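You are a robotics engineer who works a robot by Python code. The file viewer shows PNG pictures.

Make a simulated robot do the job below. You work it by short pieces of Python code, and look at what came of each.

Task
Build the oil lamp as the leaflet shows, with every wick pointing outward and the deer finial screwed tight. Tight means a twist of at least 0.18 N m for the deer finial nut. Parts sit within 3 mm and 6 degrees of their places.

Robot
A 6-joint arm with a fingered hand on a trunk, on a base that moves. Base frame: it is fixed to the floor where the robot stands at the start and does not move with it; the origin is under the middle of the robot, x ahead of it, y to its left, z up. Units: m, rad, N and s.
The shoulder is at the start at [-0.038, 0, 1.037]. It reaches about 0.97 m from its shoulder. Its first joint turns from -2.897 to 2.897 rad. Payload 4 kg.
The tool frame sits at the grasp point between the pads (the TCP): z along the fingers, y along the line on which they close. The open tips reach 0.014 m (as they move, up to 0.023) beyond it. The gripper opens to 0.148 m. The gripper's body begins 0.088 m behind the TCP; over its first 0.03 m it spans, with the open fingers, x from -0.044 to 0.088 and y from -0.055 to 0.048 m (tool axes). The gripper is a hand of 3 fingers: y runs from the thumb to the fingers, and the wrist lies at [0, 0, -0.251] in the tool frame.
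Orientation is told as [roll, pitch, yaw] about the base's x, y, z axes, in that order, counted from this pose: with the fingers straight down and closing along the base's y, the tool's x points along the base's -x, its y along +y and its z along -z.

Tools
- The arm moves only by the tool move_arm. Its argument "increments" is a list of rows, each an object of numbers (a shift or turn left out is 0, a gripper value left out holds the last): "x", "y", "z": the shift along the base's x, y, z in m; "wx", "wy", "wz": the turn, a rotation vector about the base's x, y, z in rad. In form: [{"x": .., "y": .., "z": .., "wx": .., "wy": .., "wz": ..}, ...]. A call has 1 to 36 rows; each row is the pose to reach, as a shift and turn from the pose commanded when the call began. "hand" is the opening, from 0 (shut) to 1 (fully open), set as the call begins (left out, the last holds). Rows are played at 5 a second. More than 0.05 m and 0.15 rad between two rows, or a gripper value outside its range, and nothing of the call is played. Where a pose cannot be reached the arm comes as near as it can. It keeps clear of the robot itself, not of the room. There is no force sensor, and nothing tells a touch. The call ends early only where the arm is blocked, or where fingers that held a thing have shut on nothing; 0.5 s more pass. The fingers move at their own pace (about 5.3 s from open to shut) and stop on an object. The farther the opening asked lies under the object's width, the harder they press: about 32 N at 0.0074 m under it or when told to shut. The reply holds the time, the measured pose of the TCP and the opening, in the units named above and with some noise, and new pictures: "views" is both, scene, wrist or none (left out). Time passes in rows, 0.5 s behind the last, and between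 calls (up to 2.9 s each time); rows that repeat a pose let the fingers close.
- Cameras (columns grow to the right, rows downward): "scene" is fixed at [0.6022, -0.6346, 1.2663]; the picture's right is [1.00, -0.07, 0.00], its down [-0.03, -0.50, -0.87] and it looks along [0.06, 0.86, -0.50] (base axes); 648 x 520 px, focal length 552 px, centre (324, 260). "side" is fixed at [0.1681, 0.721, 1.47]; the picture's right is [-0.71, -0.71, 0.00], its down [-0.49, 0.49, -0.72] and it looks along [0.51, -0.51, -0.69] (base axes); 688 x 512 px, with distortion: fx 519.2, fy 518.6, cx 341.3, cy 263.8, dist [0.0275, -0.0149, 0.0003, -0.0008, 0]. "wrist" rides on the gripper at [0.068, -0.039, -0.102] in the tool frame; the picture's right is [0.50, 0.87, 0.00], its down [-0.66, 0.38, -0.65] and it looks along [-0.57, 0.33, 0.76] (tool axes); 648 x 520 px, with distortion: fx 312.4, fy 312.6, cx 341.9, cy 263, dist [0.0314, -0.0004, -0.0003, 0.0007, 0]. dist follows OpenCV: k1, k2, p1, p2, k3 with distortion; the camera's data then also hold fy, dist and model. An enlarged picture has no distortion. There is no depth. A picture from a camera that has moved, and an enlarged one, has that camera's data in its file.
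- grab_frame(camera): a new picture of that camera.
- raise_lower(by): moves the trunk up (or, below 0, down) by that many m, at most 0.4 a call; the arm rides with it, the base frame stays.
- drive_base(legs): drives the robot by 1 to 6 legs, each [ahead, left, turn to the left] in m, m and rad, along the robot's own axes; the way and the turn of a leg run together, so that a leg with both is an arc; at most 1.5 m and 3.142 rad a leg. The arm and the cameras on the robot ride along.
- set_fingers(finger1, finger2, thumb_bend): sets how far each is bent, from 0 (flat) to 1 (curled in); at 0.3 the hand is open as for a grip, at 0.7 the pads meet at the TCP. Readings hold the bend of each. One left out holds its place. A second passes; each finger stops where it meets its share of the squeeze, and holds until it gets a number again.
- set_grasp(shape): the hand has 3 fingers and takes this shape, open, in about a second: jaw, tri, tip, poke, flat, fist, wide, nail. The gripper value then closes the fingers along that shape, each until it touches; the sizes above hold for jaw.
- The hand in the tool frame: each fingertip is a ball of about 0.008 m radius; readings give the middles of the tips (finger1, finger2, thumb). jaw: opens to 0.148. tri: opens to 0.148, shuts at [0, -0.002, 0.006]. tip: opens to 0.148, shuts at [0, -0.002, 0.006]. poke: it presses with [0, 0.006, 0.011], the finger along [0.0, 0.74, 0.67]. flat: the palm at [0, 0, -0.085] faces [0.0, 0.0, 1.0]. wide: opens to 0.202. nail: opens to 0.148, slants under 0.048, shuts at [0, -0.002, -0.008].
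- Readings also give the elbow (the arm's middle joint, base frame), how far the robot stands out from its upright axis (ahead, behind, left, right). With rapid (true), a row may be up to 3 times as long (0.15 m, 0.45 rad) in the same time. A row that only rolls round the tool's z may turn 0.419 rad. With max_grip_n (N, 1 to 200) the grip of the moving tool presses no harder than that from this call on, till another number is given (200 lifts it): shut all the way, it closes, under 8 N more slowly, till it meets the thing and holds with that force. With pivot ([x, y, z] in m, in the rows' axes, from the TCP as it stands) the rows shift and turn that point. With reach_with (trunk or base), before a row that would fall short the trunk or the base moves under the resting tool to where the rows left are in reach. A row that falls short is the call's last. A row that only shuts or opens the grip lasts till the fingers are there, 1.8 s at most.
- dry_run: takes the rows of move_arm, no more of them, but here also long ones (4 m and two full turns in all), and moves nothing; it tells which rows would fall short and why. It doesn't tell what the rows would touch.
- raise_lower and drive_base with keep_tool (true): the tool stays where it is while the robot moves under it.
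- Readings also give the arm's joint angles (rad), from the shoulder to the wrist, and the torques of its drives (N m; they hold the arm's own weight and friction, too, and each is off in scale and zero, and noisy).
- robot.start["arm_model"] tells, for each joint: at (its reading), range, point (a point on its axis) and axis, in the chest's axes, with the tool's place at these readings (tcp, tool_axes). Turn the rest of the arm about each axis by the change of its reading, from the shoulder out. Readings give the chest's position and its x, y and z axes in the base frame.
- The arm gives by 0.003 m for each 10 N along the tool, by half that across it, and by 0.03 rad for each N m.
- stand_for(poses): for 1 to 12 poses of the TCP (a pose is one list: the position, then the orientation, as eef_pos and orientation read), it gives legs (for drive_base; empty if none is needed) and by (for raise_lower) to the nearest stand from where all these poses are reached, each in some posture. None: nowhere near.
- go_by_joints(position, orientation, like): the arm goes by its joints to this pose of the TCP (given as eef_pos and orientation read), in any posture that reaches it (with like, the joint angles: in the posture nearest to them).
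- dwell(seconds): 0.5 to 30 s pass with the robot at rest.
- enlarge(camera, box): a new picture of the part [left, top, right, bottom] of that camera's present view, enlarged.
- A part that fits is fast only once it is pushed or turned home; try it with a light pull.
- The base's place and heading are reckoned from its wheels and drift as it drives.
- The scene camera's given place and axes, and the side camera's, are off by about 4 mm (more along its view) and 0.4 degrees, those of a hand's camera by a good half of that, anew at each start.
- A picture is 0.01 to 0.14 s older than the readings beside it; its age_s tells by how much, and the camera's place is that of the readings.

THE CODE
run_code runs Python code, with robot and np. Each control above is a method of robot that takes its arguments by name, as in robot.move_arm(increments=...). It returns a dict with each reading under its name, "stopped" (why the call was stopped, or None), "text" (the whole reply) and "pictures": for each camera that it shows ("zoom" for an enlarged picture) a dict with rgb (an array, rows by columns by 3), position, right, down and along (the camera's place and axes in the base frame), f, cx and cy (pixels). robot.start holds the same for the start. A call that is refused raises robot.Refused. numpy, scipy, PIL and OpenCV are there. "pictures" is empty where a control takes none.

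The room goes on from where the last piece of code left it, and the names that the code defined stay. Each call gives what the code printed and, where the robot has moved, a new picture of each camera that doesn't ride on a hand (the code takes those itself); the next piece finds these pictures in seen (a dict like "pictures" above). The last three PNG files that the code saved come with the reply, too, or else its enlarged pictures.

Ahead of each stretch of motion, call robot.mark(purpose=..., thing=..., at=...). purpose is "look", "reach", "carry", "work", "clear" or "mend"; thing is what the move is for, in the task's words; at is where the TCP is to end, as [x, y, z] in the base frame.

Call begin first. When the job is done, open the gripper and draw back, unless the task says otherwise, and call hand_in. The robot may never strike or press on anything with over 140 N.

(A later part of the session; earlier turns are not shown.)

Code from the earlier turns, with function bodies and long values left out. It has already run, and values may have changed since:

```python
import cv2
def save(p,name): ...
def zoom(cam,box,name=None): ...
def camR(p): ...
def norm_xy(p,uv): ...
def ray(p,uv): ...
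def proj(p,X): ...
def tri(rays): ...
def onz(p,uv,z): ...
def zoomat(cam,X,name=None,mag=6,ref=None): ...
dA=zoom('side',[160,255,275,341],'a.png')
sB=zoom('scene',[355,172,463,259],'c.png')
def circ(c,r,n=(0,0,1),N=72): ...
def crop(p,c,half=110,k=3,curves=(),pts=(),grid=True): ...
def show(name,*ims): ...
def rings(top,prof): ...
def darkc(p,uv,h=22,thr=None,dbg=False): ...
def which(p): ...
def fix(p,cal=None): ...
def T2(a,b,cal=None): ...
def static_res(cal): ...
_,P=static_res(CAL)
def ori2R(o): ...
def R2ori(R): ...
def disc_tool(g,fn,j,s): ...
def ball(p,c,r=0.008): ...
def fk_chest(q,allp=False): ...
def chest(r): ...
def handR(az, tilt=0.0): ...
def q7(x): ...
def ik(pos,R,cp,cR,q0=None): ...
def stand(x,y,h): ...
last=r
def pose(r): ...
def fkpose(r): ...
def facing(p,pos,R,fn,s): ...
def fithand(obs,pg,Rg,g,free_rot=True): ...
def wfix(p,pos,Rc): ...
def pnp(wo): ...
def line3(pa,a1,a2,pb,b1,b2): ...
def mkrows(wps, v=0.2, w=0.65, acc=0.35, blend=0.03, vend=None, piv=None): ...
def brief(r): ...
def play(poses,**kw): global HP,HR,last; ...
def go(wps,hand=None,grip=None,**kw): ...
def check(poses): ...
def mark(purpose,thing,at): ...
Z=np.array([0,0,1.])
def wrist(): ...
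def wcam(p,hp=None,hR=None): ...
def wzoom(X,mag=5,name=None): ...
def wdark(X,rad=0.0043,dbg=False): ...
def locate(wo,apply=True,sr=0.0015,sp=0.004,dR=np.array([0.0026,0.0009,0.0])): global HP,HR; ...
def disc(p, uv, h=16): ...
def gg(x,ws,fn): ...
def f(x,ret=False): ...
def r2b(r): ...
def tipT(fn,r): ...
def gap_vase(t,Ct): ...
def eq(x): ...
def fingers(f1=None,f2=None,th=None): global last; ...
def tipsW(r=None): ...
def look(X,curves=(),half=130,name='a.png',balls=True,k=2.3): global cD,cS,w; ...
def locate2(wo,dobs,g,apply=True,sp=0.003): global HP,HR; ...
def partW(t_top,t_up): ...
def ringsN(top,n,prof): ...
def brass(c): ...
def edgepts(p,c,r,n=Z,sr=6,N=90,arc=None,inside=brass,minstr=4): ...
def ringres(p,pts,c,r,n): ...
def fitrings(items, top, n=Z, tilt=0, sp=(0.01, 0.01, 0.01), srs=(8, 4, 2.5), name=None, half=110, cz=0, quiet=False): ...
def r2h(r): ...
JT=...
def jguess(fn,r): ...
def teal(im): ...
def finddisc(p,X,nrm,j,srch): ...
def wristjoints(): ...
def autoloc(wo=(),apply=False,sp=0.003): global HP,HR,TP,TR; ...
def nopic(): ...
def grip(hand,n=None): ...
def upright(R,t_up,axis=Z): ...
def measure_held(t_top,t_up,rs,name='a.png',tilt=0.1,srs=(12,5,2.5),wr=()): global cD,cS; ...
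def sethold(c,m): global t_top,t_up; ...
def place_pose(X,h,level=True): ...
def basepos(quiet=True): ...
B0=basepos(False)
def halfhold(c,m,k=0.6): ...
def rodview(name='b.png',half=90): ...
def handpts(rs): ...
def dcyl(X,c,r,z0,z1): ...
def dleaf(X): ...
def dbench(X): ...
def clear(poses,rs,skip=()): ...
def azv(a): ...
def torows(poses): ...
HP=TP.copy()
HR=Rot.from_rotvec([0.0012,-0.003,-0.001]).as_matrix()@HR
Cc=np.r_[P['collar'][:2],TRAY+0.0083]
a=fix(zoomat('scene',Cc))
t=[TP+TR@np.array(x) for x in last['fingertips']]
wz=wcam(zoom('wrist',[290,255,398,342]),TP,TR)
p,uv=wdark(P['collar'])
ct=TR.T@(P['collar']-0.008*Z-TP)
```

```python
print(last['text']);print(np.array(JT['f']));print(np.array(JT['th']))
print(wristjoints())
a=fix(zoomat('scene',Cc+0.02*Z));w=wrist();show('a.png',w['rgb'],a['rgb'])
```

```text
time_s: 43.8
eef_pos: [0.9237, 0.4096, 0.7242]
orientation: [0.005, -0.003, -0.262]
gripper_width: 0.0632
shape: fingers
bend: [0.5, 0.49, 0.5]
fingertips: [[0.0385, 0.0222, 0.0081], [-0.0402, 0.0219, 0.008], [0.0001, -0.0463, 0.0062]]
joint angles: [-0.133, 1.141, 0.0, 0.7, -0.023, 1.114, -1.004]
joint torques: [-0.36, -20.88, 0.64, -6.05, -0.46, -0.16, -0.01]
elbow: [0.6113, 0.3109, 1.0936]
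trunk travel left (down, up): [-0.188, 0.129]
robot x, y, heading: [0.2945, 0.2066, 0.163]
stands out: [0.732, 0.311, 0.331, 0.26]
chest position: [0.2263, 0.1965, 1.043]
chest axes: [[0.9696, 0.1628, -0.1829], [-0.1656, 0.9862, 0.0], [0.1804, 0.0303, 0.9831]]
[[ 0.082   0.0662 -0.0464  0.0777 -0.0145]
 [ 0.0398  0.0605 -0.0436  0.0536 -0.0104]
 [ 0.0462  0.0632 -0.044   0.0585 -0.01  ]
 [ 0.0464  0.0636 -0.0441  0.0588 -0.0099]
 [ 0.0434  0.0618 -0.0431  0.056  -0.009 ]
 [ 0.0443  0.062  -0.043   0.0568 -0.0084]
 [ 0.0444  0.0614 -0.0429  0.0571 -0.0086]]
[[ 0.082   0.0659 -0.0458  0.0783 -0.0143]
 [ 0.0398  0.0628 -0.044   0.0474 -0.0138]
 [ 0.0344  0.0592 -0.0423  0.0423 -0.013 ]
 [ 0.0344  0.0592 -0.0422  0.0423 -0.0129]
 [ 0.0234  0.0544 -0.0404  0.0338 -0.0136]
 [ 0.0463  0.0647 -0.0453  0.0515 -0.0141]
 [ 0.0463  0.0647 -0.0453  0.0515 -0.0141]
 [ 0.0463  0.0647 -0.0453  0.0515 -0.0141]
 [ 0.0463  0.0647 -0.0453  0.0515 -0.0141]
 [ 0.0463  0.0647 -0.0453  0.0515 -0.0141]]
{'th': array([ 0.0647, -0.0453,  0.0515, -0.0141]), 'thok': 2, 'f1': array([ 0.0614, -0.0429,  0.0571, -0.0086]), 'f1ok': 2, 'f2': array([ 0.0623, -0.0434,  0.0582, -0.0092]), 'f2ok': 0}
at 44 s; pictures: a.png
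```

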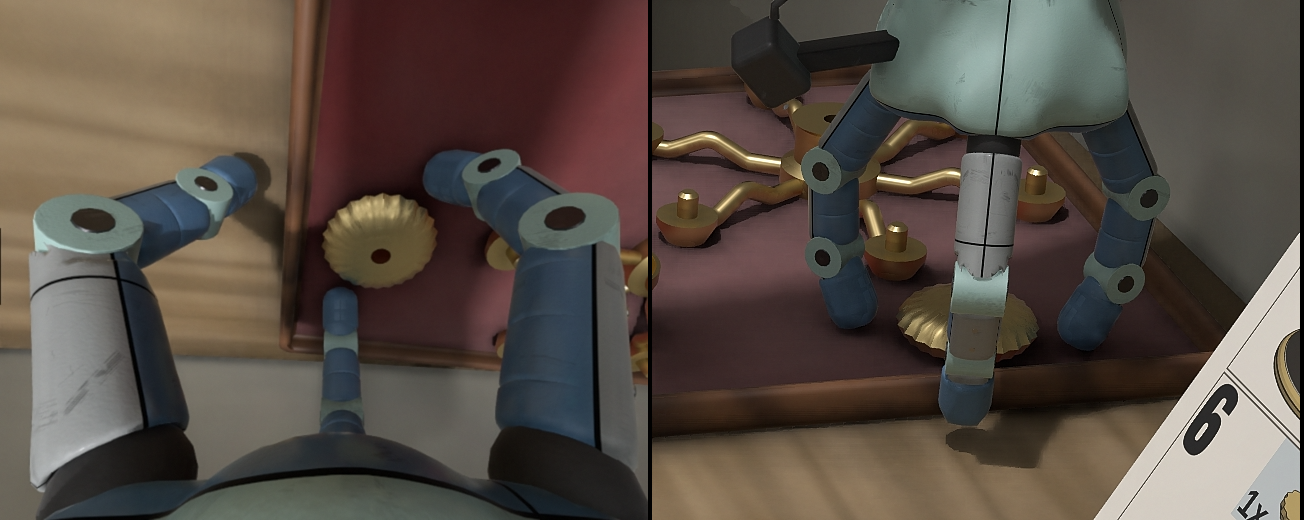

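```python
JT['f']=JT['f'][:4]
play([(HP+0.003*Z,HR),(HP+0.0045*Z,HR),(HP+0.004*Z,HR),(HP+0.002*Z,HR),(HP+0.0007*Z,HR)],hand=r2h(0.0435))
p,uv=wdark(P['collar'])
autoloc([(p,P['collar'],uv,0.0002)]);ct=TR.T@(P['collar']-0.008*Z-TP);print('collar centre in tool',ct,'tip heights',[(TP+TR@np.array(x))[2] for x in last['fingertips']])
nopic()
```

```text
t 45.1 stop None | read+OFF-HP mm [-1.1 -2.4  1.4] rot [ 0.002   0.0036 -0.0012] w 0.0716 bend [0.51, 0.51, 0.51]
   tips [[0.0378, 0.022, 0.0062], [-0.0372, 0.0219, 0.0062], [-0.0008, -0.0436, 0.0064]] q [-0.131, 1.148, 0.0, 0.688, -0.024, 1.126, -1.002] tau [-1.33, -22.89, 0.75, -6.39, -0.05, -0.11, 0.0] chest [0.2267, 0.1965, 1.043]
autoloc dp [-0.02 -2.01  0.03] +- [0.14 0.15 0.15] drot [ 0.002   0.0045 -0.0018] ['cf10', 'cf11', 'cf20', 'cf21', 'if20', 'if21', 'ith1'] maxres 3.0 | true-read [-8.  -4.9  1.9]
collar centre in tool [0.0005 0.0197 0.0102] tip heights [np.float64(0.7209350966330463), np.float64(0.7205692321292333), np.float64(0.7204995938411131)]
at 45 s; pictures: scene, side, a.png
```

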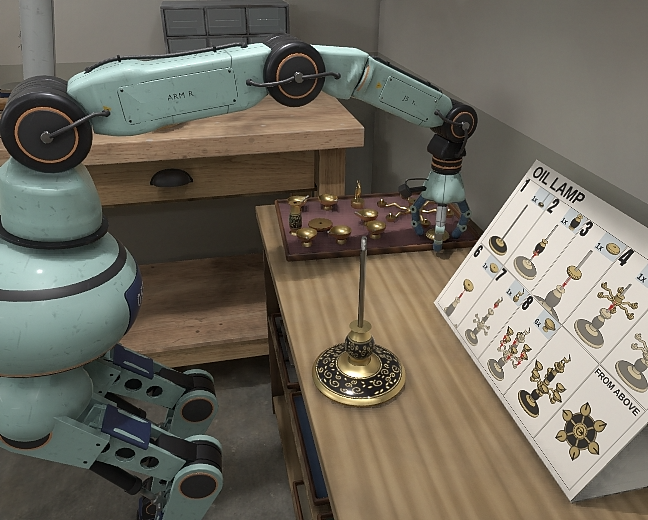

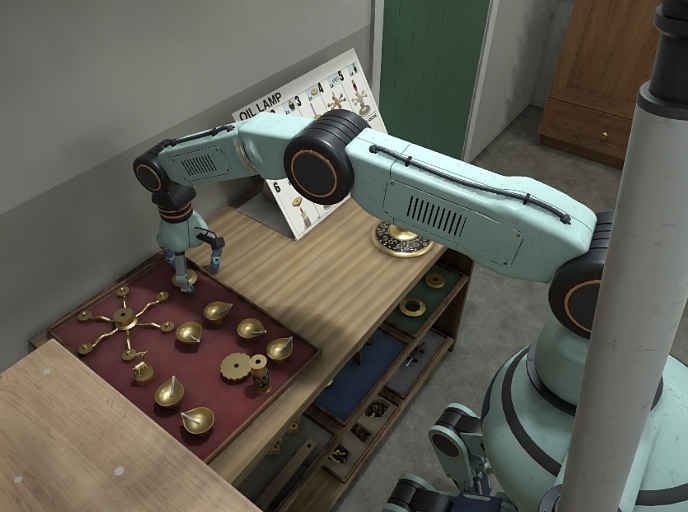

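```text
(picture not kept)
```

```python
HP=TP.copy();OFF=np.array([-0.0083,-0.005,0.0027])
mark('reach','ribbed collar of the oil lamp',HP)
go([(HP+0.0017*azv(75)-0.0004*Z,None)],v=0.05,grip=16)
fingers(0.008,0.008)
print([round(float(np.hypot(*t[:2])),4) for t in last['fingertips']])
autoloc();ct=TR.T@(P['collar']-0.008*Z-TP);print('collar centre in tool',ct,'tip heights',[(TP+TR@np.array(x))[2] for x in last['fingertips']])
look(Cc+0.005*Z,rings(P['collar'],[(0,0.0043),(-0.008,0.026)]),half=140)
```

```text
t 45.5 stop None | read+OFF-HP mm [-1.7  0.6 -2. ] rot [ 0.001   0.0039 -0.0012] w 0.0712 bend [0.51, 0.51, 0.51]
   tips [[0.0378, 0.022, 0.0062], [-0.0372, 0.0219, 0.0062], [-0.0008, -0.0436, 0.0064]] q [-0.134, 1.154, 0.0, 0.677, -0.024, 1.131, -0.998] tau [-1.71, -22.69, 0.76, -6.8, -0.16, 0.06, 0.03] chest [0.2266, 0.1966, 1.043]
t 46.8 stop None | read+OFF-HP mm [1.1 1.8 4.4] rot [ 0.0075 -0.003  -0.0002] w 0.0527 bend [0.54, 0.53, 0.51]
   tips [[0.0307, 0.0176, 0.0115], [-0.0325, 0.018, 0.01], [-0.0008, -0.0436, 0.0064]] q [-0.134, 1.147, 0.0, 0.679, -0.021, 1.129, -1.002] tau [-0.16, -18.02, 0.9, -4.01, -0.38, 0.38, -0.01] chest [0.2259, 0.1963, 1.043]
[0.0354, 0.0372, 0.0436]
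autoloc dp [1.64 0.92 2.24] +- [0.37 0.26 0.45] drot [ 0.0072 -0.0025 -0.0003] ['cf10', 'cf11', 'cf20', 'cf21', 'if20', 'if21', 'ith1'] maxres 15.8 | true-read [-7.8 -5.9  0.6]
collar centre in tool [0.0019 0.0166 0.0122] tip heights [np.float64(0.7173884224483595), np.float64(0.7189284649789751), np.float64(0.7220421588336274)]
at 47 s; pictures: scene, side, a.png
```

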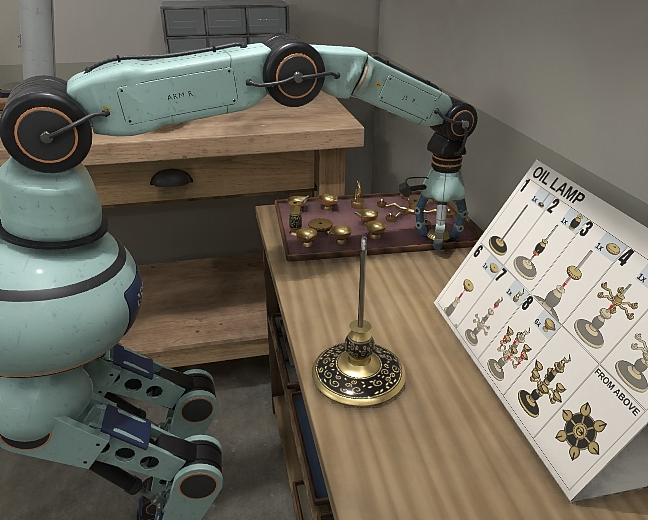

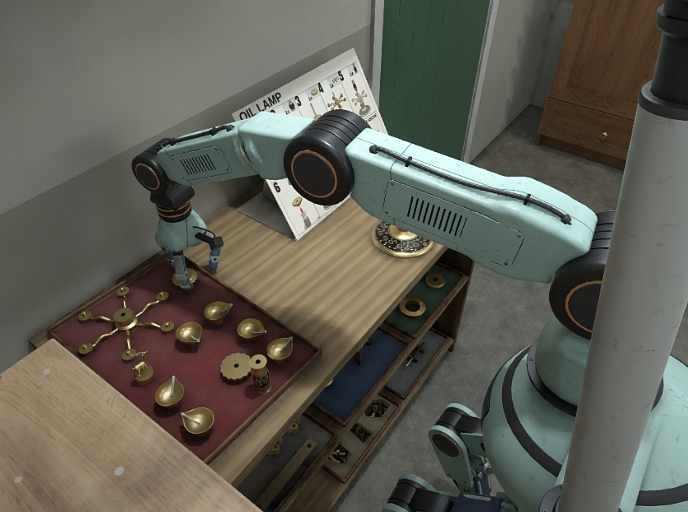

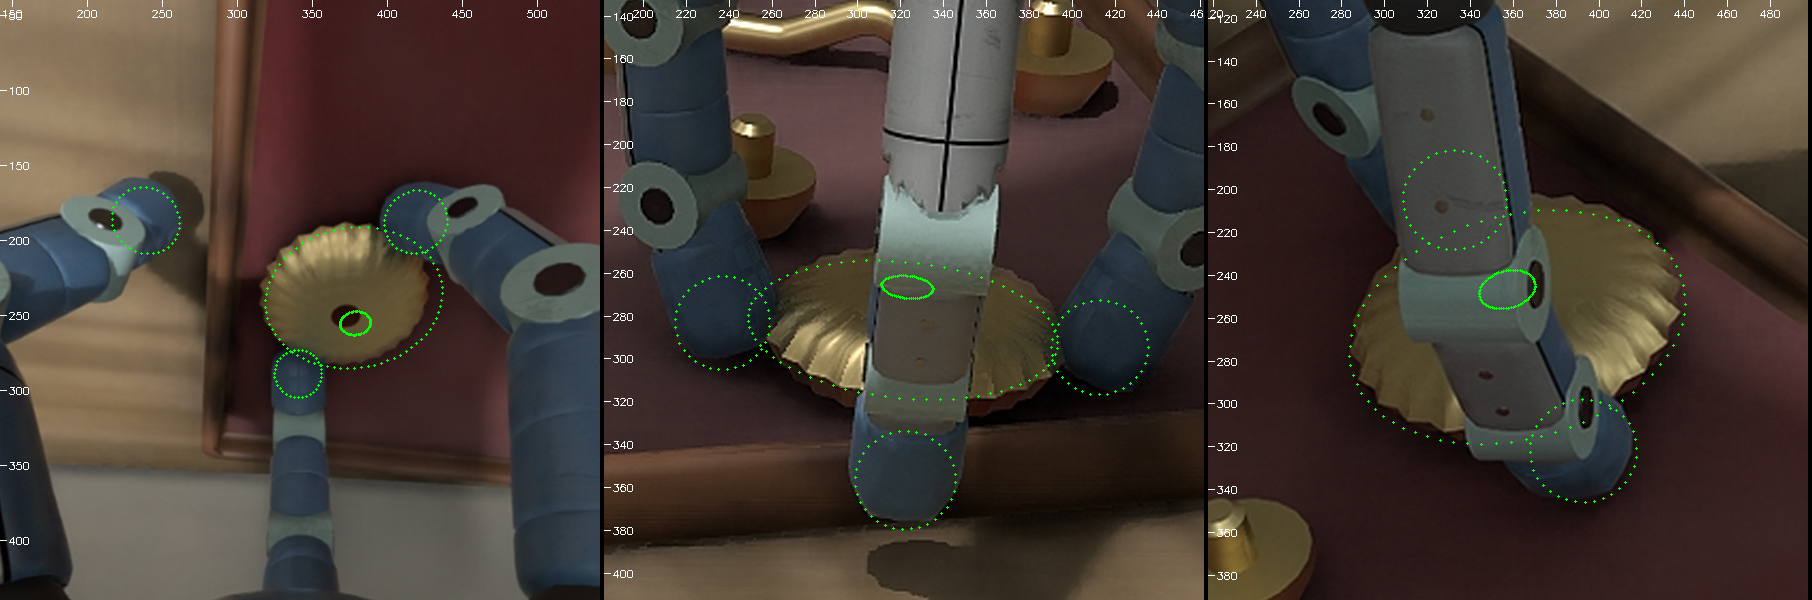

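```python
JT['f']=[j for j in JT['f'] if j[4]<-0.0095]
mark('carry','ribbed collar of the oil lamp',B0+0.075*Z)
go([(HP+0.02*Z,None)],v=0.05,acc=0.08)
print([round(float(np.hypot(*t[:2])),4) for t in last['fingertips']])
top=P['collar']+[0,-0.002,0.016]
look(top,rings(top,[(0,0.0043),(-0.0075,0.026)]),half=120)
```

```text
t 48.1 stop None | read+OFF-HP mm [-1.4 -0.2 -0.9] rot [ 0.0017  0.0026 -0.0002] w 0.0486 bend [0.58, 0.56, 0.51]
   tips [[0.0212, 0.016, 0.0123], [-0.0251, 0.0163, 0.0122], [-0.0008, -0.0436, 0.0064]] q [-0.134, 1.11, 0.0, 0.707, -0.024, 1.143, -0.998] tau [-1.32, -22.71, 0.68, -6.71, -0.09, 0.12, 0.03] chest [0.2265, 0.1965, 1.043]
[0.0266, 0.0299, 0.0436]
at 48 s; pictures: scene, side, a.png
```

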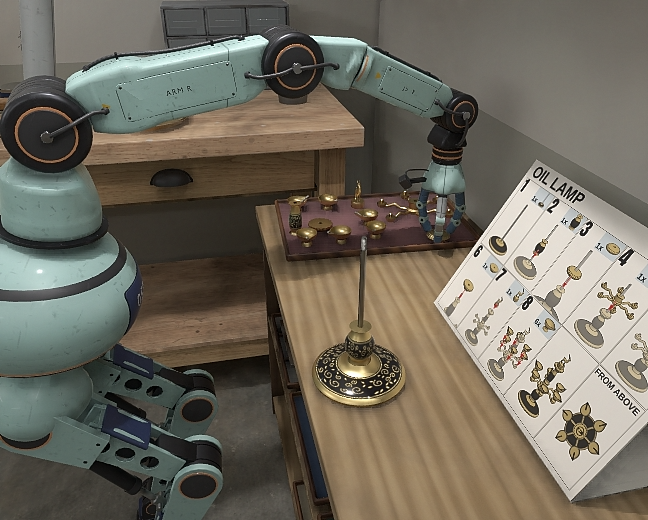

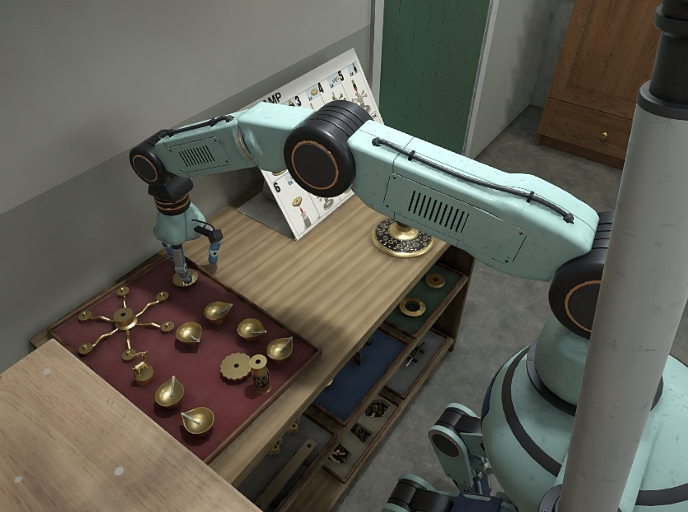

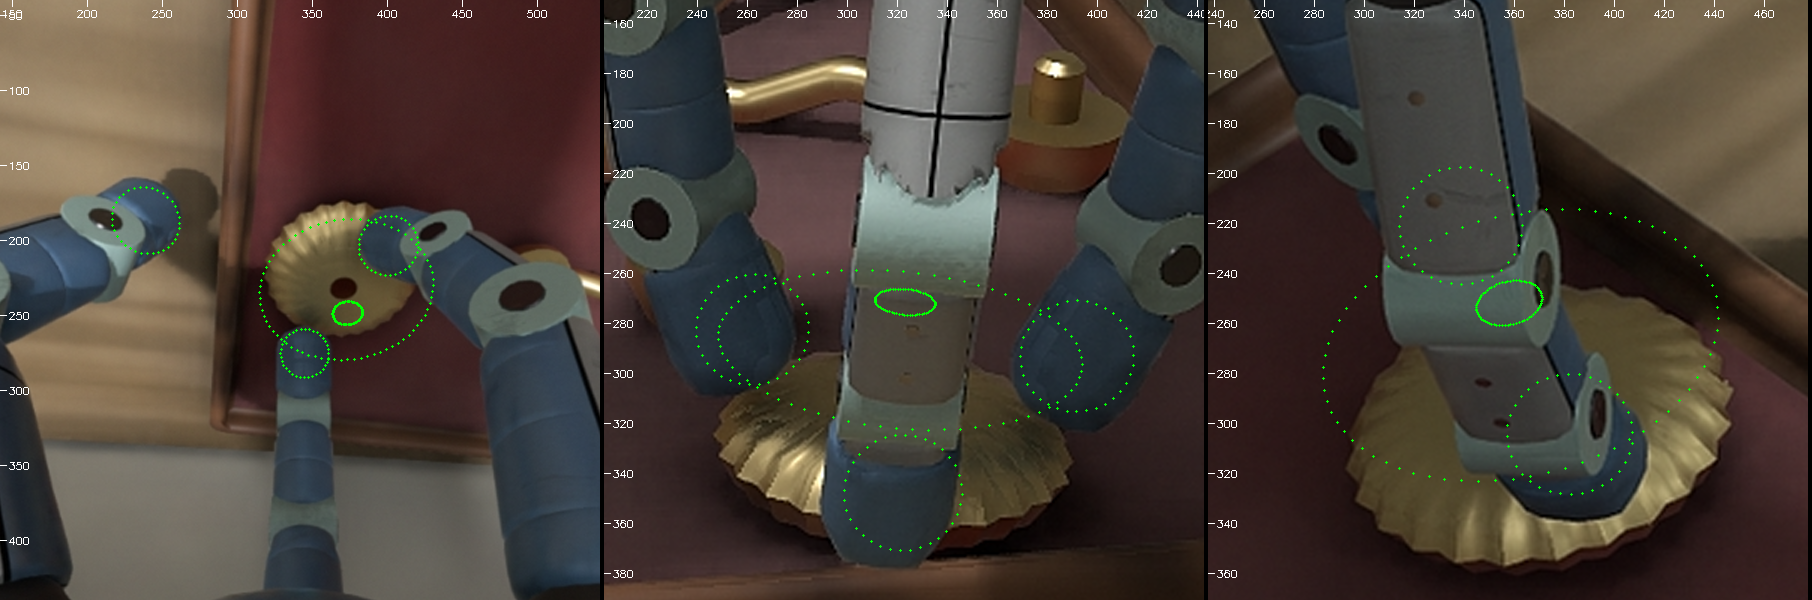

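```python
p,uv=wdark(P['collar']+[0.0003,-0.002,0],dbg=True)
print(onz(wcam(p,np.array(last['eef_pos'])+OFF,ori2R(last['orientation'])),uv,P['collar'][2]),onz(p,uv,P['collar'][2]))
cS=fix(zoomat('scene',P['collar']));cD=fix(zoomat('side',P['collar']))
# shift of the collar against the first pictures
def shift_vs(ref,new,X,half=80,srch=14,maskf=None):
    a=proj(ref,X)[0];b=proj(new,X)[0]
    A=cv2.getRectSubPix(ref['rgb'],(2*half,2*half),tuple(a)).astype(np.float32);B=cv2.getRectSubPix(new['rgb'],(2*(half+srch),2*(half+srch)),tuple(b)).astype(np.float32)
    gold=lambda c:cv2.GaussianBlur(((c[...,1]>c[...,2]*1.25)&(c[...,0]>=c[...,1])).astype(np.float32),(0,0),1)
    ok=cv2.erode(((B[...,0]>B[...,1]*1.12)).astype(np.uint8),np.ones((7,7))).astype(np.float32);gA,gB=gold(A),gold(B)
    mA=np.zeros(gA.shape,np.uint8);cv2.fillConvexPoly(mA,(proj(ref,circ(X,0.031))-a+half).astype(np.int32),1);mA=mA.astype(np.float32)
    if maskf is not None: maskf(mA)
    E=np.array([[(mA*ok[j:j+2*half,i:i+2*half]*(gA-gB[j:j+2*half,i:i+2*half])**2).sum() for i in range(2*srch+1)] for j in range(2*srch+1)])
    j,i=np.unravel_index(E.argmin(),E.shape);uv=b+[i-srch,j-srch];return onz(new,uv,X[2])-X
def mk(m): m[:,125:]=0
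X=P['collar']-0.0075*Z
print(shift_vs(fix(sB),cS,X),shift_vs(fix(dA),cD,X,maskf=mk))
w=wrist()
rim=[np.array([[x,0.3533+(x-0.5934)*0.0883+o,0.7165] for x in np.linspace(0.85,1.0,31)]) for o in (0,)]
show('a.png',crop(w,(330,230),150,3,curves=rim))
```

```text
dark (np.int64(325), np.int64(268)) [325.9822 267.8116] [35.9389 44.8324]
[0.9213 0.4211 0.7247] [0.9233 0.4215 0.7247]
[ 0.0007 -0.0016  0.    ] [ 0.001 -0.001  0.   ]
at 48 s; pictures: a.png
```

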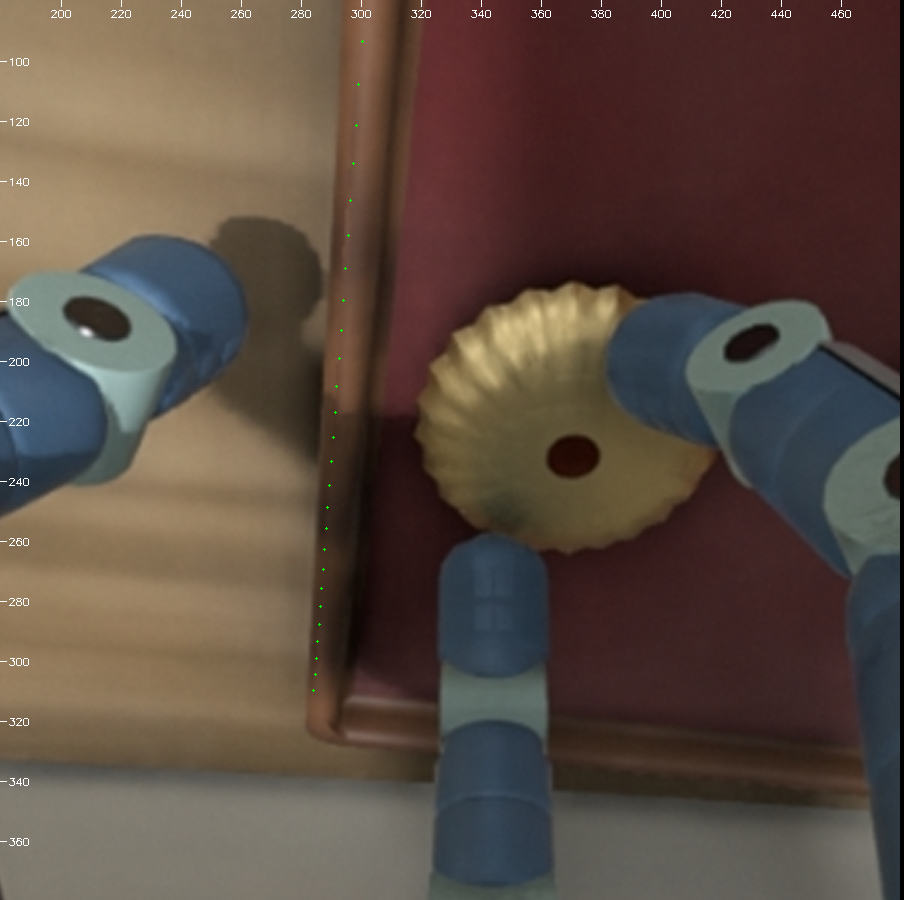

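```python
P['collar']=np.array([0.9217,0.4212,0.7247])
HP=HP+np.array([-0.0013,0,-0.0007])
Rc=handR(33);pgc=np.r_[P['collar'][:2],0.7202+0.006]
ps=mkrows([(pgc+0.021*Z,Rc),(pgc+0.012*Z,Rc)],blend=0.004,vend=0.15,w=0.55);check(ps+[(pgc,Rc)]);print(robot.dry_run(increments=torows(ps+[(pgc,Rc)]))['text'])
mark('mend','ribbed collar of the oil lamp',pgc)
play(ps,hand=r2h(0.038))
def loc_on(k,dz=0.0075,hole=True):
    wo=[]
    if hole:
        p,uv=wdark(P[k]);wo=[(p,P[k],uv,0.0002)]
    autoloc(wo);print(k,'in tool',TR.T@(P[k]-dz*Z-TP),'tip heights',np.array([(TP+TR@np.array(x))[2] for x in last['fingertips']]))
loc_on('collar')
look(P['collar'],rings(P['collar'],[(0,0.0043),(-0.0075,0.026)]),half=150)
```

```text
13 rows; qmin [-0.156   1.1101  0.547  -0.0305  1.1399 -0.9755  0.    ] qmax [-0.1377  1.215   0.7094 -0.0277  1.2132 -0.2454  0.    ]
every row is in reach
fingertips at the last pose, as now bent (base frame): [[0.933, 0.452, 0.711], [0.958, 0.413, 0.711], [0.894, 0.402, 0.717]]
t 50.9 stop None | read+OFF-HP mm [ 2.8 -0.3 -0.9] rot [-0.0003  0.0022 -0.0002] w 0.0605 bend [0.54, 0.54, 0.54]
   tips [[0.0332, 0.0185, 0.0058], [-0.0329, 0.0189, 0.006], [-0.0001, -0.0384, 0.0061]] q [-0.152, 1.203, 0.0, 0.539, -0.028, 1.22, -0.25] tau [-1.42, -23.59, 0.87, -6.51, -0.03, -0.11, -0.01] chest [0.2266, 0.1965, 1.043]
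autoloc dp [ 0.98 -0.89 -0.85] +- [0.11 0.1  0.12] drot [ 0.0003  0.0025 -0.0009] ['cf20', 'cf21', 'cth0', 'cth1', 'if10', 'if11', 'ith0', 'ith1'] maxres 1.4 | true-read [-10.1  -5.6   2.7]
collar in tool [ 0.0012 -0.0003  0.0202] tip heights [0.7316 0.7313 0.7313]
at 51 s; pictures: scene, side, a.png
```

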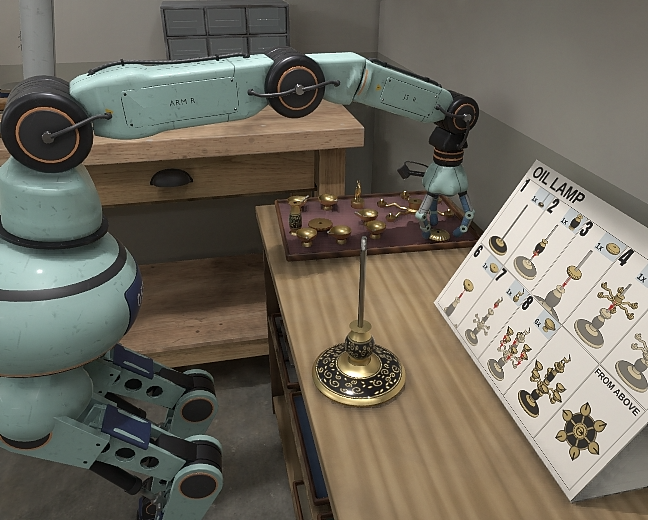

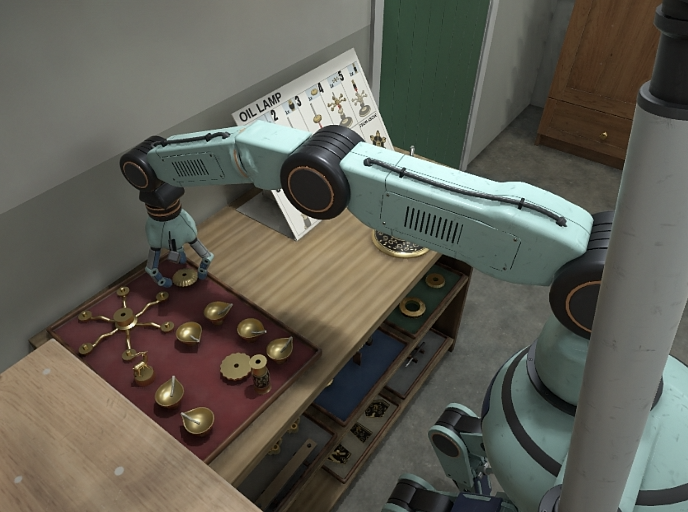

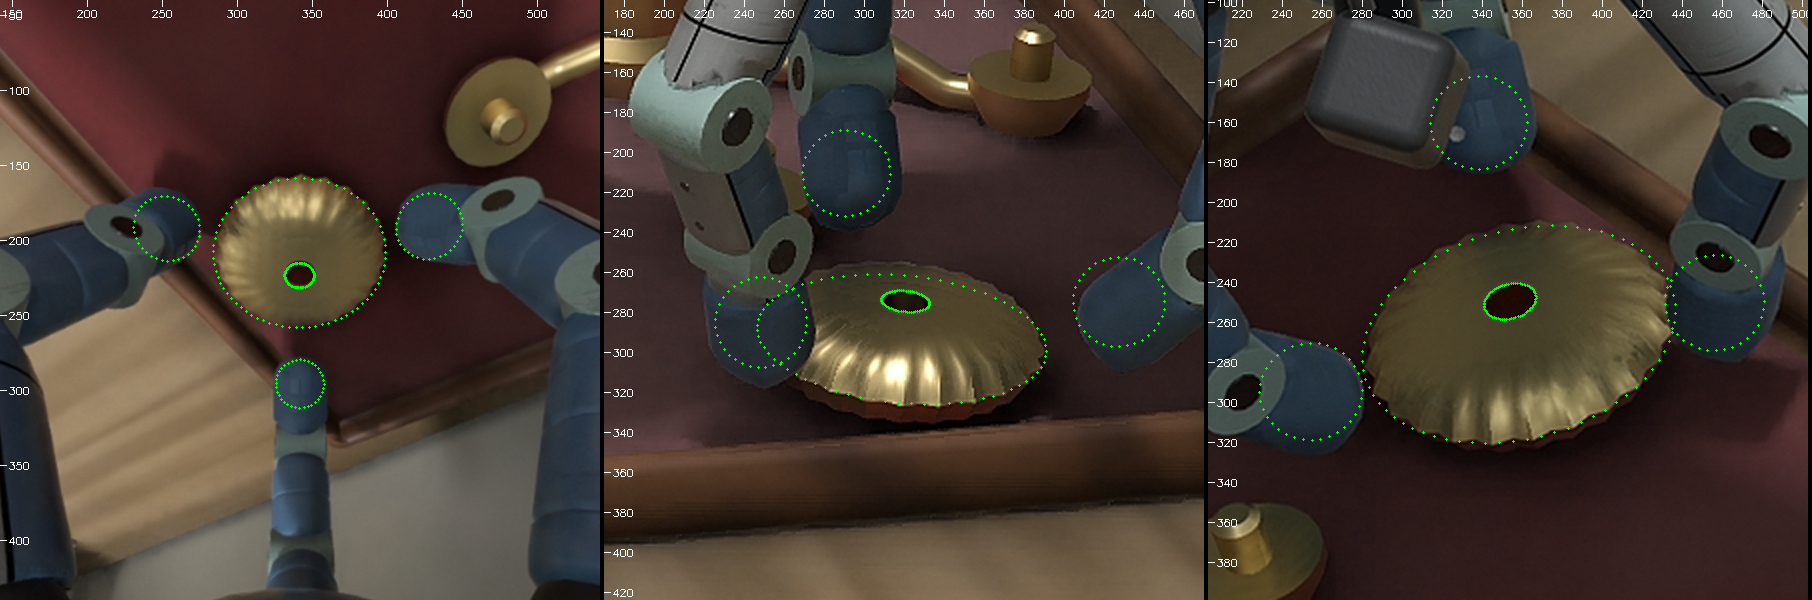

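```python
HP=TP.copy();pgc=np.r_[P['collar'][:2],0.7199+0.006]
go([(pgc+0.007*Z,None),(pgc,None)],v=0.04,acc=0.1,vend=0.04,blend=0.002)
loc_on('collar');nopic()
```

```text
t 52.1 stop None | read+OFF-HP mm [ 0.4 -0.4  0.1] rot [-0.0003  0.0022 -0.0002] w 0.0605 bend [0.54, 0.54, 0.54]
   tips [[0.0332, 0.0185, 0.0058], [-0.0329, 0.0189, 0.006], [-0.0001, -0.0384, 0.0061]] q [-0.154, 1.215, 0.0, 0.546, -0.028, 1.201, -0.248] tau [-1.9, -23.53, 0.83, -6.57, -0.14, -0.09, 0.03] chest [0.2266, 0.1965, 1.043]
autoloc dp [-0.6  -1.07 -0.15] +- [0.11 0.1  0.12] drot [ 0.0003  0.0026 -0.0007] ['cf20', 'cf21', 'cth0', 'cth1', 'if10', 'if11', 'ith0', 'ith1'] maxres 1.5 | true-read [-9.3 -5.7  2.5]
collar in tool [0.0006 0.0011 0.0085] tip heights [0.72   0.7197 0.7197]
at 52 s; pictures: scene, side, a.png
```

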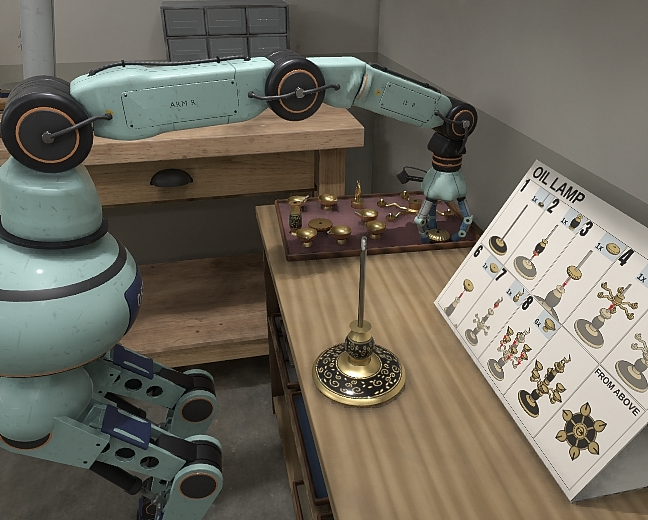

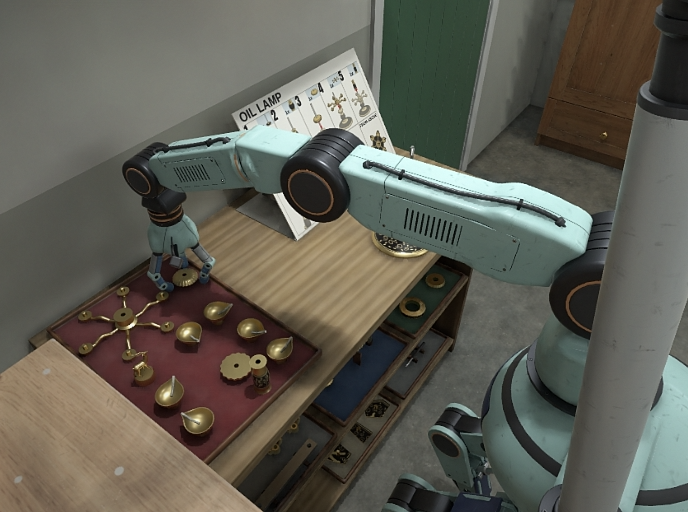

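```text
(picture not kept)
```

```python
grip(0,15)
print([round(float(np.hypot(*t[:2])),4) for t in last['fingertips']])
loc_on('collar')
look(P['collar'],rings(P['collar'],[(0,0.0043),(-0.0075,0.026)]),half=130)
```

```text
t 53.7 stop None | read+OFF-HP mm [0.7 0.  2.9] rot [-0.0003 -0.0014 -0.0002] w 0.0443 bend [0.59, 0.59, 0.58]
   tips [[0.0251, 0.0137, 0.0043], [-0.0235, 0.0153, 0.0058], [0.0006, -0.0285, 0.0063]] q [-0.154, 1.211, 0.0, 0.548, -0.028, 1.199, -0.248] tau [-1.46, -19.77, 0.7, -5.19, -0.24, -0.12, 0.07] chest [0.2261, 0.1964, 1.043]
[0.0286, 0.028, 0.0285]
autoloc dp [-0.04 -0.43  2.11] +- [0.11 0.1  0.12] drot [-0.0001 -0.0015 -0.0009] ['cf20', 'cf21', 'cth0', 'cth1', 'if10', 'if11', 'ith0', 'ith1'] maxres 1.9 | true-read [-9.  -5.4  1.9]
collar in tool [0.0003 0.0003 0.0108] tip heights [0.7237 0.7222 0.7217]
at 54 s; pictures: scene, side, a.png
```

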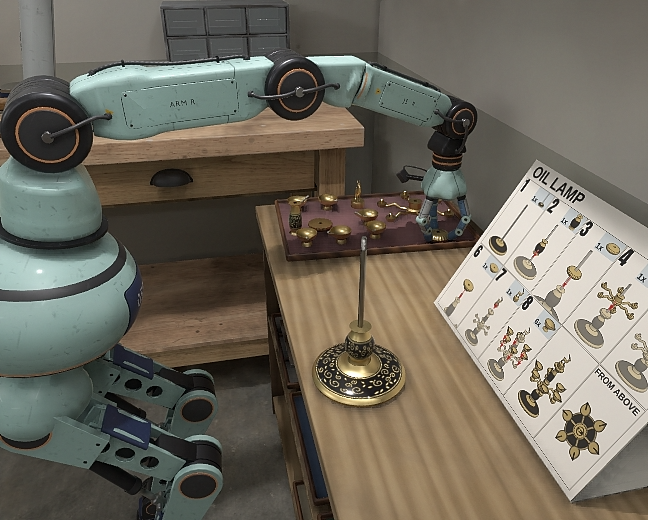

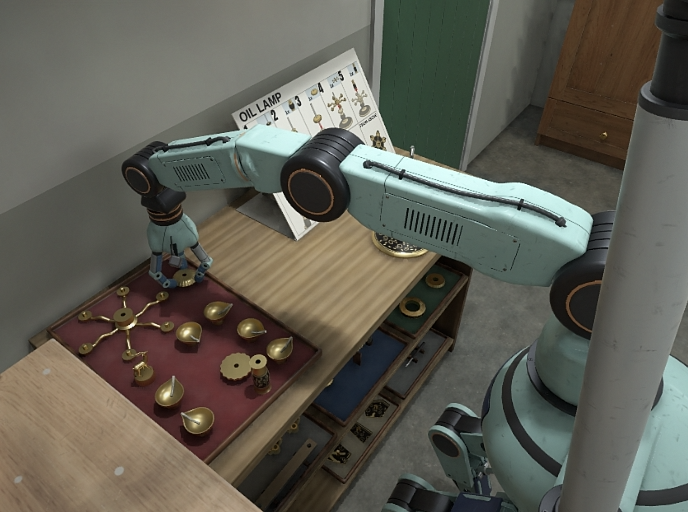

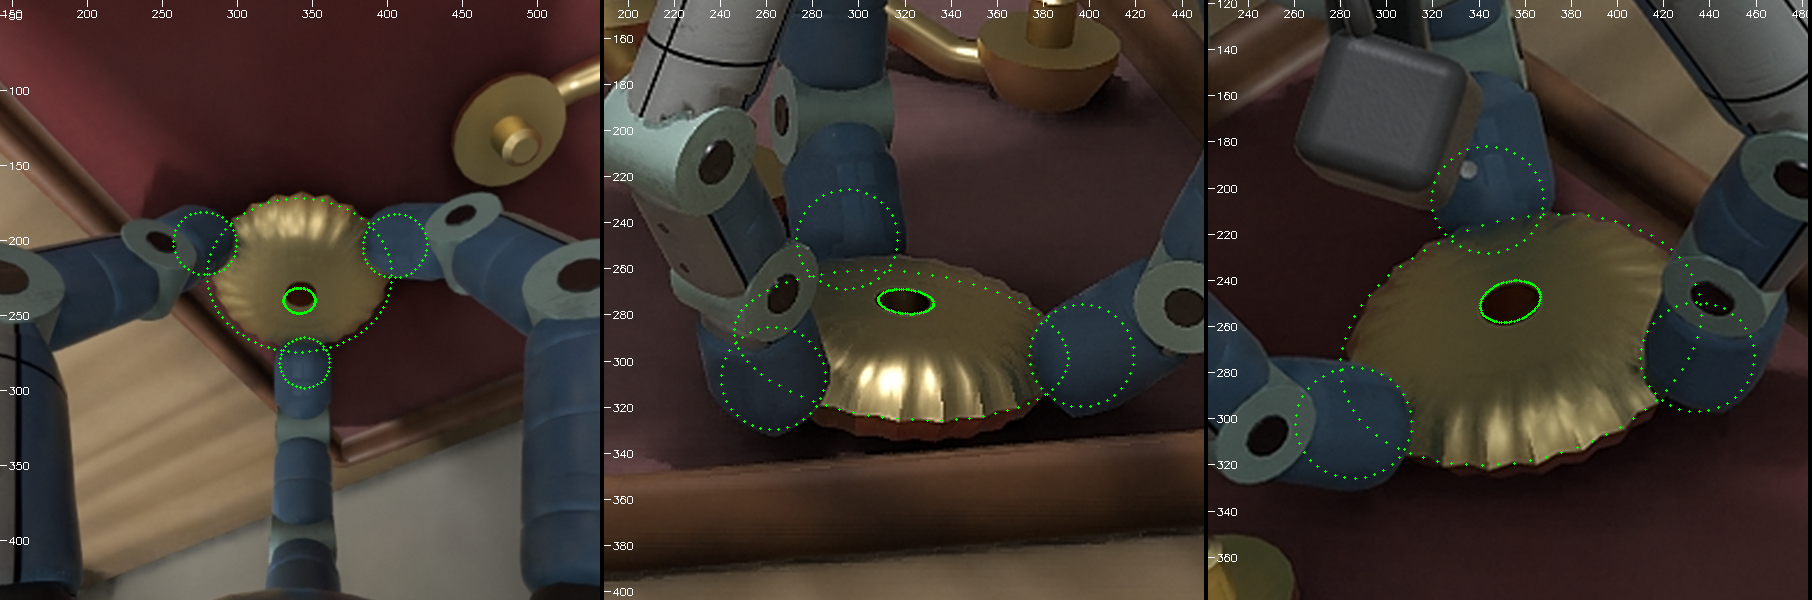

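```python
print(np.array(JT['f']));print(np.array(JT['th'])[-3:])
loc_on('collar')
t=[TP+TR@np.array(x) for x in last['fingertips']]
a=fix(zoomat('scene',P['collar']));b=fix(zoomat('side',P['collar']))
wz=wcam(zoom('wrist',[240,140,450,310]),TP,TR)
show('a.png',crop(a,t[1],55,5,curves=[ball(a,t[1])]),crop(b,t[0],55,5,curves=[ball(b,t[0])]),wz['rgb'])
zoom('scene',[585,235,630,272],'b.png')
```

```text
[[ 0.082   0.0662 -0.0464  0.0777 -0.0145]
 [ 0.0398  0.0605 -0.0436  0.0536 -0.0104]
 [ 0.0462  0.0632 -0.044   0.0585 -0.01  ]
 [ 0.0464  0.0636 -0.0441  0.0588 -0.0099]
 [ 0.0437  0.0628 -0.0438  0.0571 -0.0099]
 [ 0.038   0.0602 -0.0425  0.0524 -0.0093]
 [ 0.038   0.0602 -0.0425  0.0524 -0.0094]
 [ 0.0286  0.0558 -0.0406  0.0449 -0.0082]]
[[ 0.0384  0.0615 -0.0434  0.0457 -0.0134]
 [ 0.0384  0.0615 -0.0434  0.0457 -0.0134]
 [ 0.0285  0.0571 -0.0413  0.0384 -0.0131]]
autoloc dp [-0.04 -0.43  2.1 ] +- [0.11 0.1  0.12] drot [-0.0001 -0.0015 -0.0009] ['cf20', 'cf21', 'cth0', 'cth1', 'if10', 'if11', 'ith0', 'ith1'] maxres 2.0 | true-read [-9.  -5.4  1.9]
collar in tool [0.0003 0.0003 0.0108] tip heights [0.7237 0.7222 0.7217]
at 54 s; pictures: a.png, b.png
```

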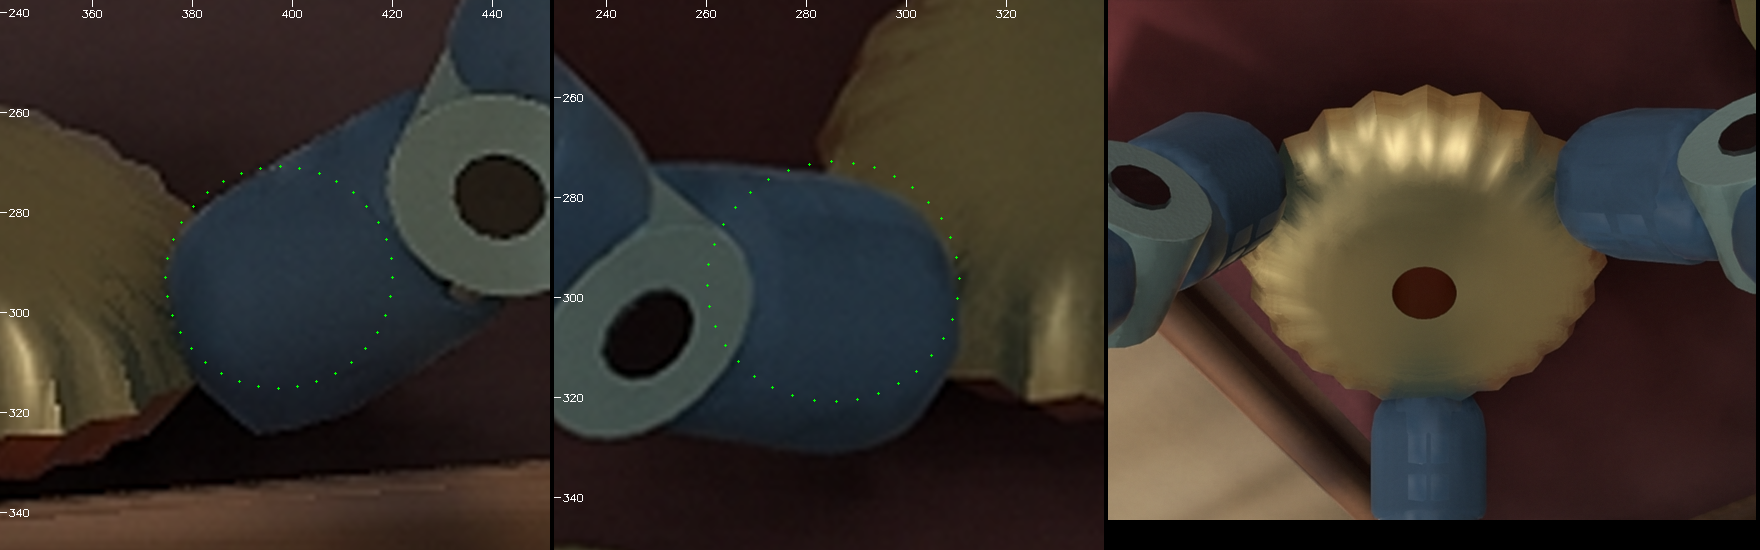

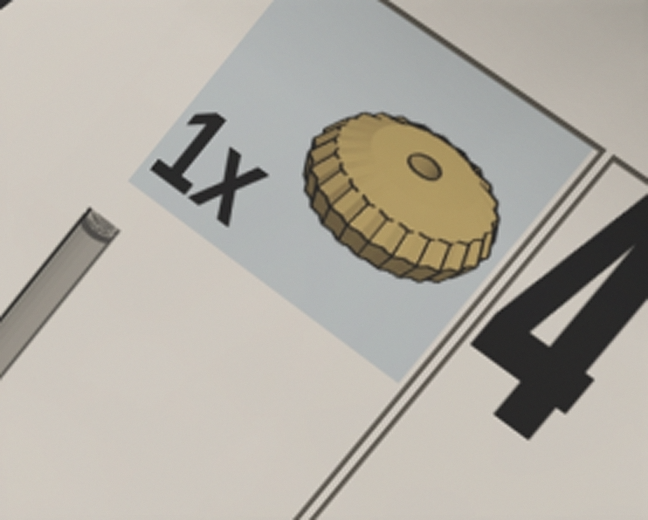

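```python
mark('carry','ribbed collar of the oil lamp',B0+0.075*Z)
go([(HP+0.016*Z,None)],v=0.03,acc=0.04)
print([round(float(np.hypot(*t[:2])),4) for t in last['fingertips']])
top=P['collar']+[0,0,0.014]
look(top,rings(top,[(0,0.0043),(-0.0075,0.026)]),half=120)
```

```text
t 55.5 stop stopped in row 7: the held thing left the tool; the commanded pose is now the measured one | read+OFF-HP mm [-0.9  1.5  0.1] rot [ 0.0003  0.0014 -0.0002] w 0.0229 bend [0.64, 0.65, 0.63]
   tips [[0.0171, 0.0105, 0.0057], [-0.0153, 0.0085, 0.0057], [-0.0003, -0.0206, 0.0063]] q [-0.157, 1.178, 0.0, 0.574, -0.03, 1.206, -0.244] tau [-1.8, -23.08, 0.78, -6.61, -0.12, -0.07, 0.09] chest [0.2266, 0.1965, 1.043]
time_s: 55.5
eef_pos: [0.9291, 0.4277, 0.7393]
orientation: [-0.001, 0.001, -0.995]
gripper_width: 0.0229
shape: jaw
bend: [0.64, 0.65, 0.63]
fingertips: [[0.0171, 0.0105, 0.0057], [-0.0153, 0.0085, 0.0057], [-0.0003, -0.0206, 0.0063]]
joint angles: [-0.157, 1.178, 0.0, 0.574, -0.03, 1.206, -0.244]
joint torques: [-1.8, -23.08, 0.78, -6.61, -0.12, -0.07, 0.09]
elbow: [0.6094, 0.3194, 1.0807]
joints allow a turn about the tool's z of: [3.142, -2.618]
trunk travel left (down, up): [-0.188, 0.129]
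robot x, y, heading: [0.2945, 0.2066, 0.163]
stands out: [0.718, 0.311, 0.331, 0.26]
chest position: [0.2266, 0.1965, 1.043]
chest axes: [[0.9695, 0.1628, -0.1832], [-0.1656, 0.9862, 0.0], [0.1807, 0.0304, 0.9831]]
stopped in row 7: the held thing left the tool; the commanded pose is now the measured one
Traceback (most recent call last):
  File "code62", line 3, in <module>
    go([(HP+0.016*Z,None)],v=0.03,acc=0.04)
    ~~^^^^^^^^^^^^^^^^^^^^^^^^^^^^^^^^^^^^^
  File "code24", line 44, in go
    return play(mkrows(wps,**kw),**k)
  File "code24", line 38, in play
    if r['stopped']: print(r['text']);raise RuntimeError('stopped')
                                      ^^^^^^^^^^^^^^^^^^^^^^^^^^^^^
RuntimeError: stopped
at 56 s; pictures: scene, side
```

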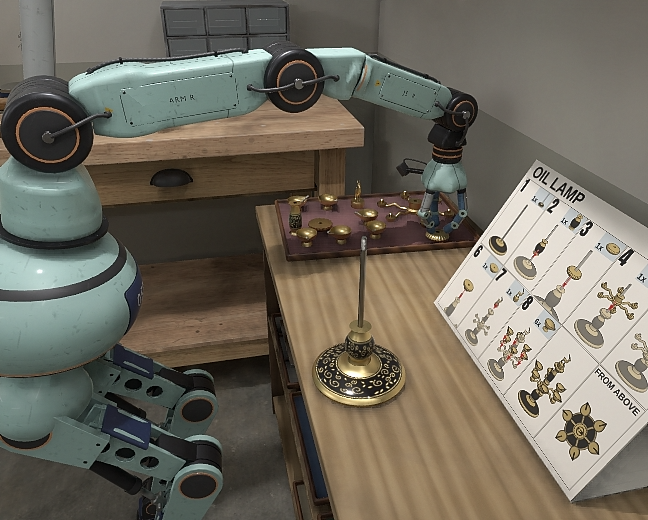

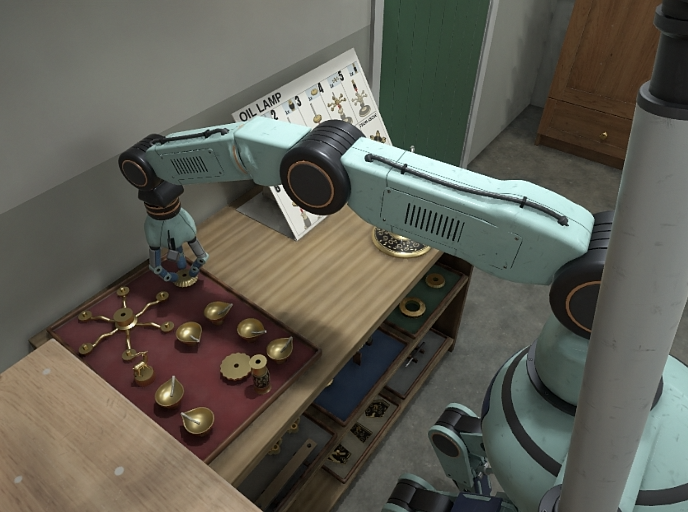

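```python
HR=ori2R(last['orientation'])
mark('mend','ribbed collar of the oil lamp',pgc)
go([(pgc+0.032*Z,Rc)],v=0.1)
last=robot.set_grasp(shape='nail');brief(last)
go([(pgc+0.012*Z,Rc)],v=0.012,acc=0.05,hand=0.062/0.148)
loc_on('collar')
print(JT['f'][-1],JT['th'][-1])
look(P['collar']+0.015*Z,rings(P['collar'],[(0,0.0043),(-0.0075,0.026)]),half=190)
```

```text
t 56.6 stop None | read+OFF-HP mm [1.5 1.4 0.4] rot [ 0.0003  0.0014 -0.0002] w 0.0001 bend [0.7, 0.7, 0.7]
   tips [[0.0054, 0.004, 0.0072], [-0.0055, 0.0042, 0.0069], [0.0011, -0.0077, 0.0075]] q [-0.157, 1.157, 0.0, 0.574, -0.03, 1.229, -0.244] tau [-1.65, -22.83, 0.89, -6.8, -0.07, 0.06, 0.03] chest [0.2265, 0.1965, 1.043]
t 57.5 stop None | read+OFF-HP mm [1.5 1.4 0.4] rot [ 0.0003  0.0014 -0.0002] w 0.1389 bend [0.32, 0.31, 0.32]
   tips [[0.0687, 0.0393, 0.0072], [-0.0685, 0.04, 0.0067], [0.0, -0.0798, 0.0067]] q [-0.157, 1.157, 0.0, 0.574, -0.03, 1.229, -0.244] tau [-1.91, -23.21, 0.77, -6.95, -0.05, 0.04, 0.01] chest [0.2265, 0.1965, 1.043]
t 59.9 stop None | read+OFF-HP mm [-0.7  0.6  2.2] rot [ 0.0003  0.0014 -0.0002] w 0.0605 bend [0.56, 0.56, 0.48]
   tips [[0.0318, 0.0179, -0.001], [-0.0322, 0.0182, 0.0003], [-0.0001, -0.0373, 0.0016]] q [-0.155, 1.187, 0.0, 0.567, -0.03, 1.206, -0.244] tau [-1.77, -23.8, 0.61, -6.61, -0.04, -0.08, 0.04] chest [0.2265, 0.1965, 1.043]
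autoloc dp [-0.49  0.73  1.64] +- [0.23 0.17 0.2 ] drot [-0.0002  0.0013 -0.0004] ['cf20', 'cf21', 'cth0', 'cth1', 'if10', 'if11', 'ith0', 'ith1'] maxres 8.0 | true-read [-8.1 -4.9  2.1]
collar in tool [-0.0009  0.      0.0223] tip heights [0.7405 0.7392 0.738 ]
(np.float64(0.03649177989629993), np.float64(0.06292291684875043), np.float64(-0.04386865117764253), np.float64(0.05300572568150886), np.float64(-0.012522564000695902)) (np.float64(0.028506315089818258), np.float64(0.057120688323530476), np.float64(-0.04128070485800718), np.float64(0.03837981079518967), np.float64(-0.013153951522475268))
at 60 s; pictures: scene, side, a.png
```

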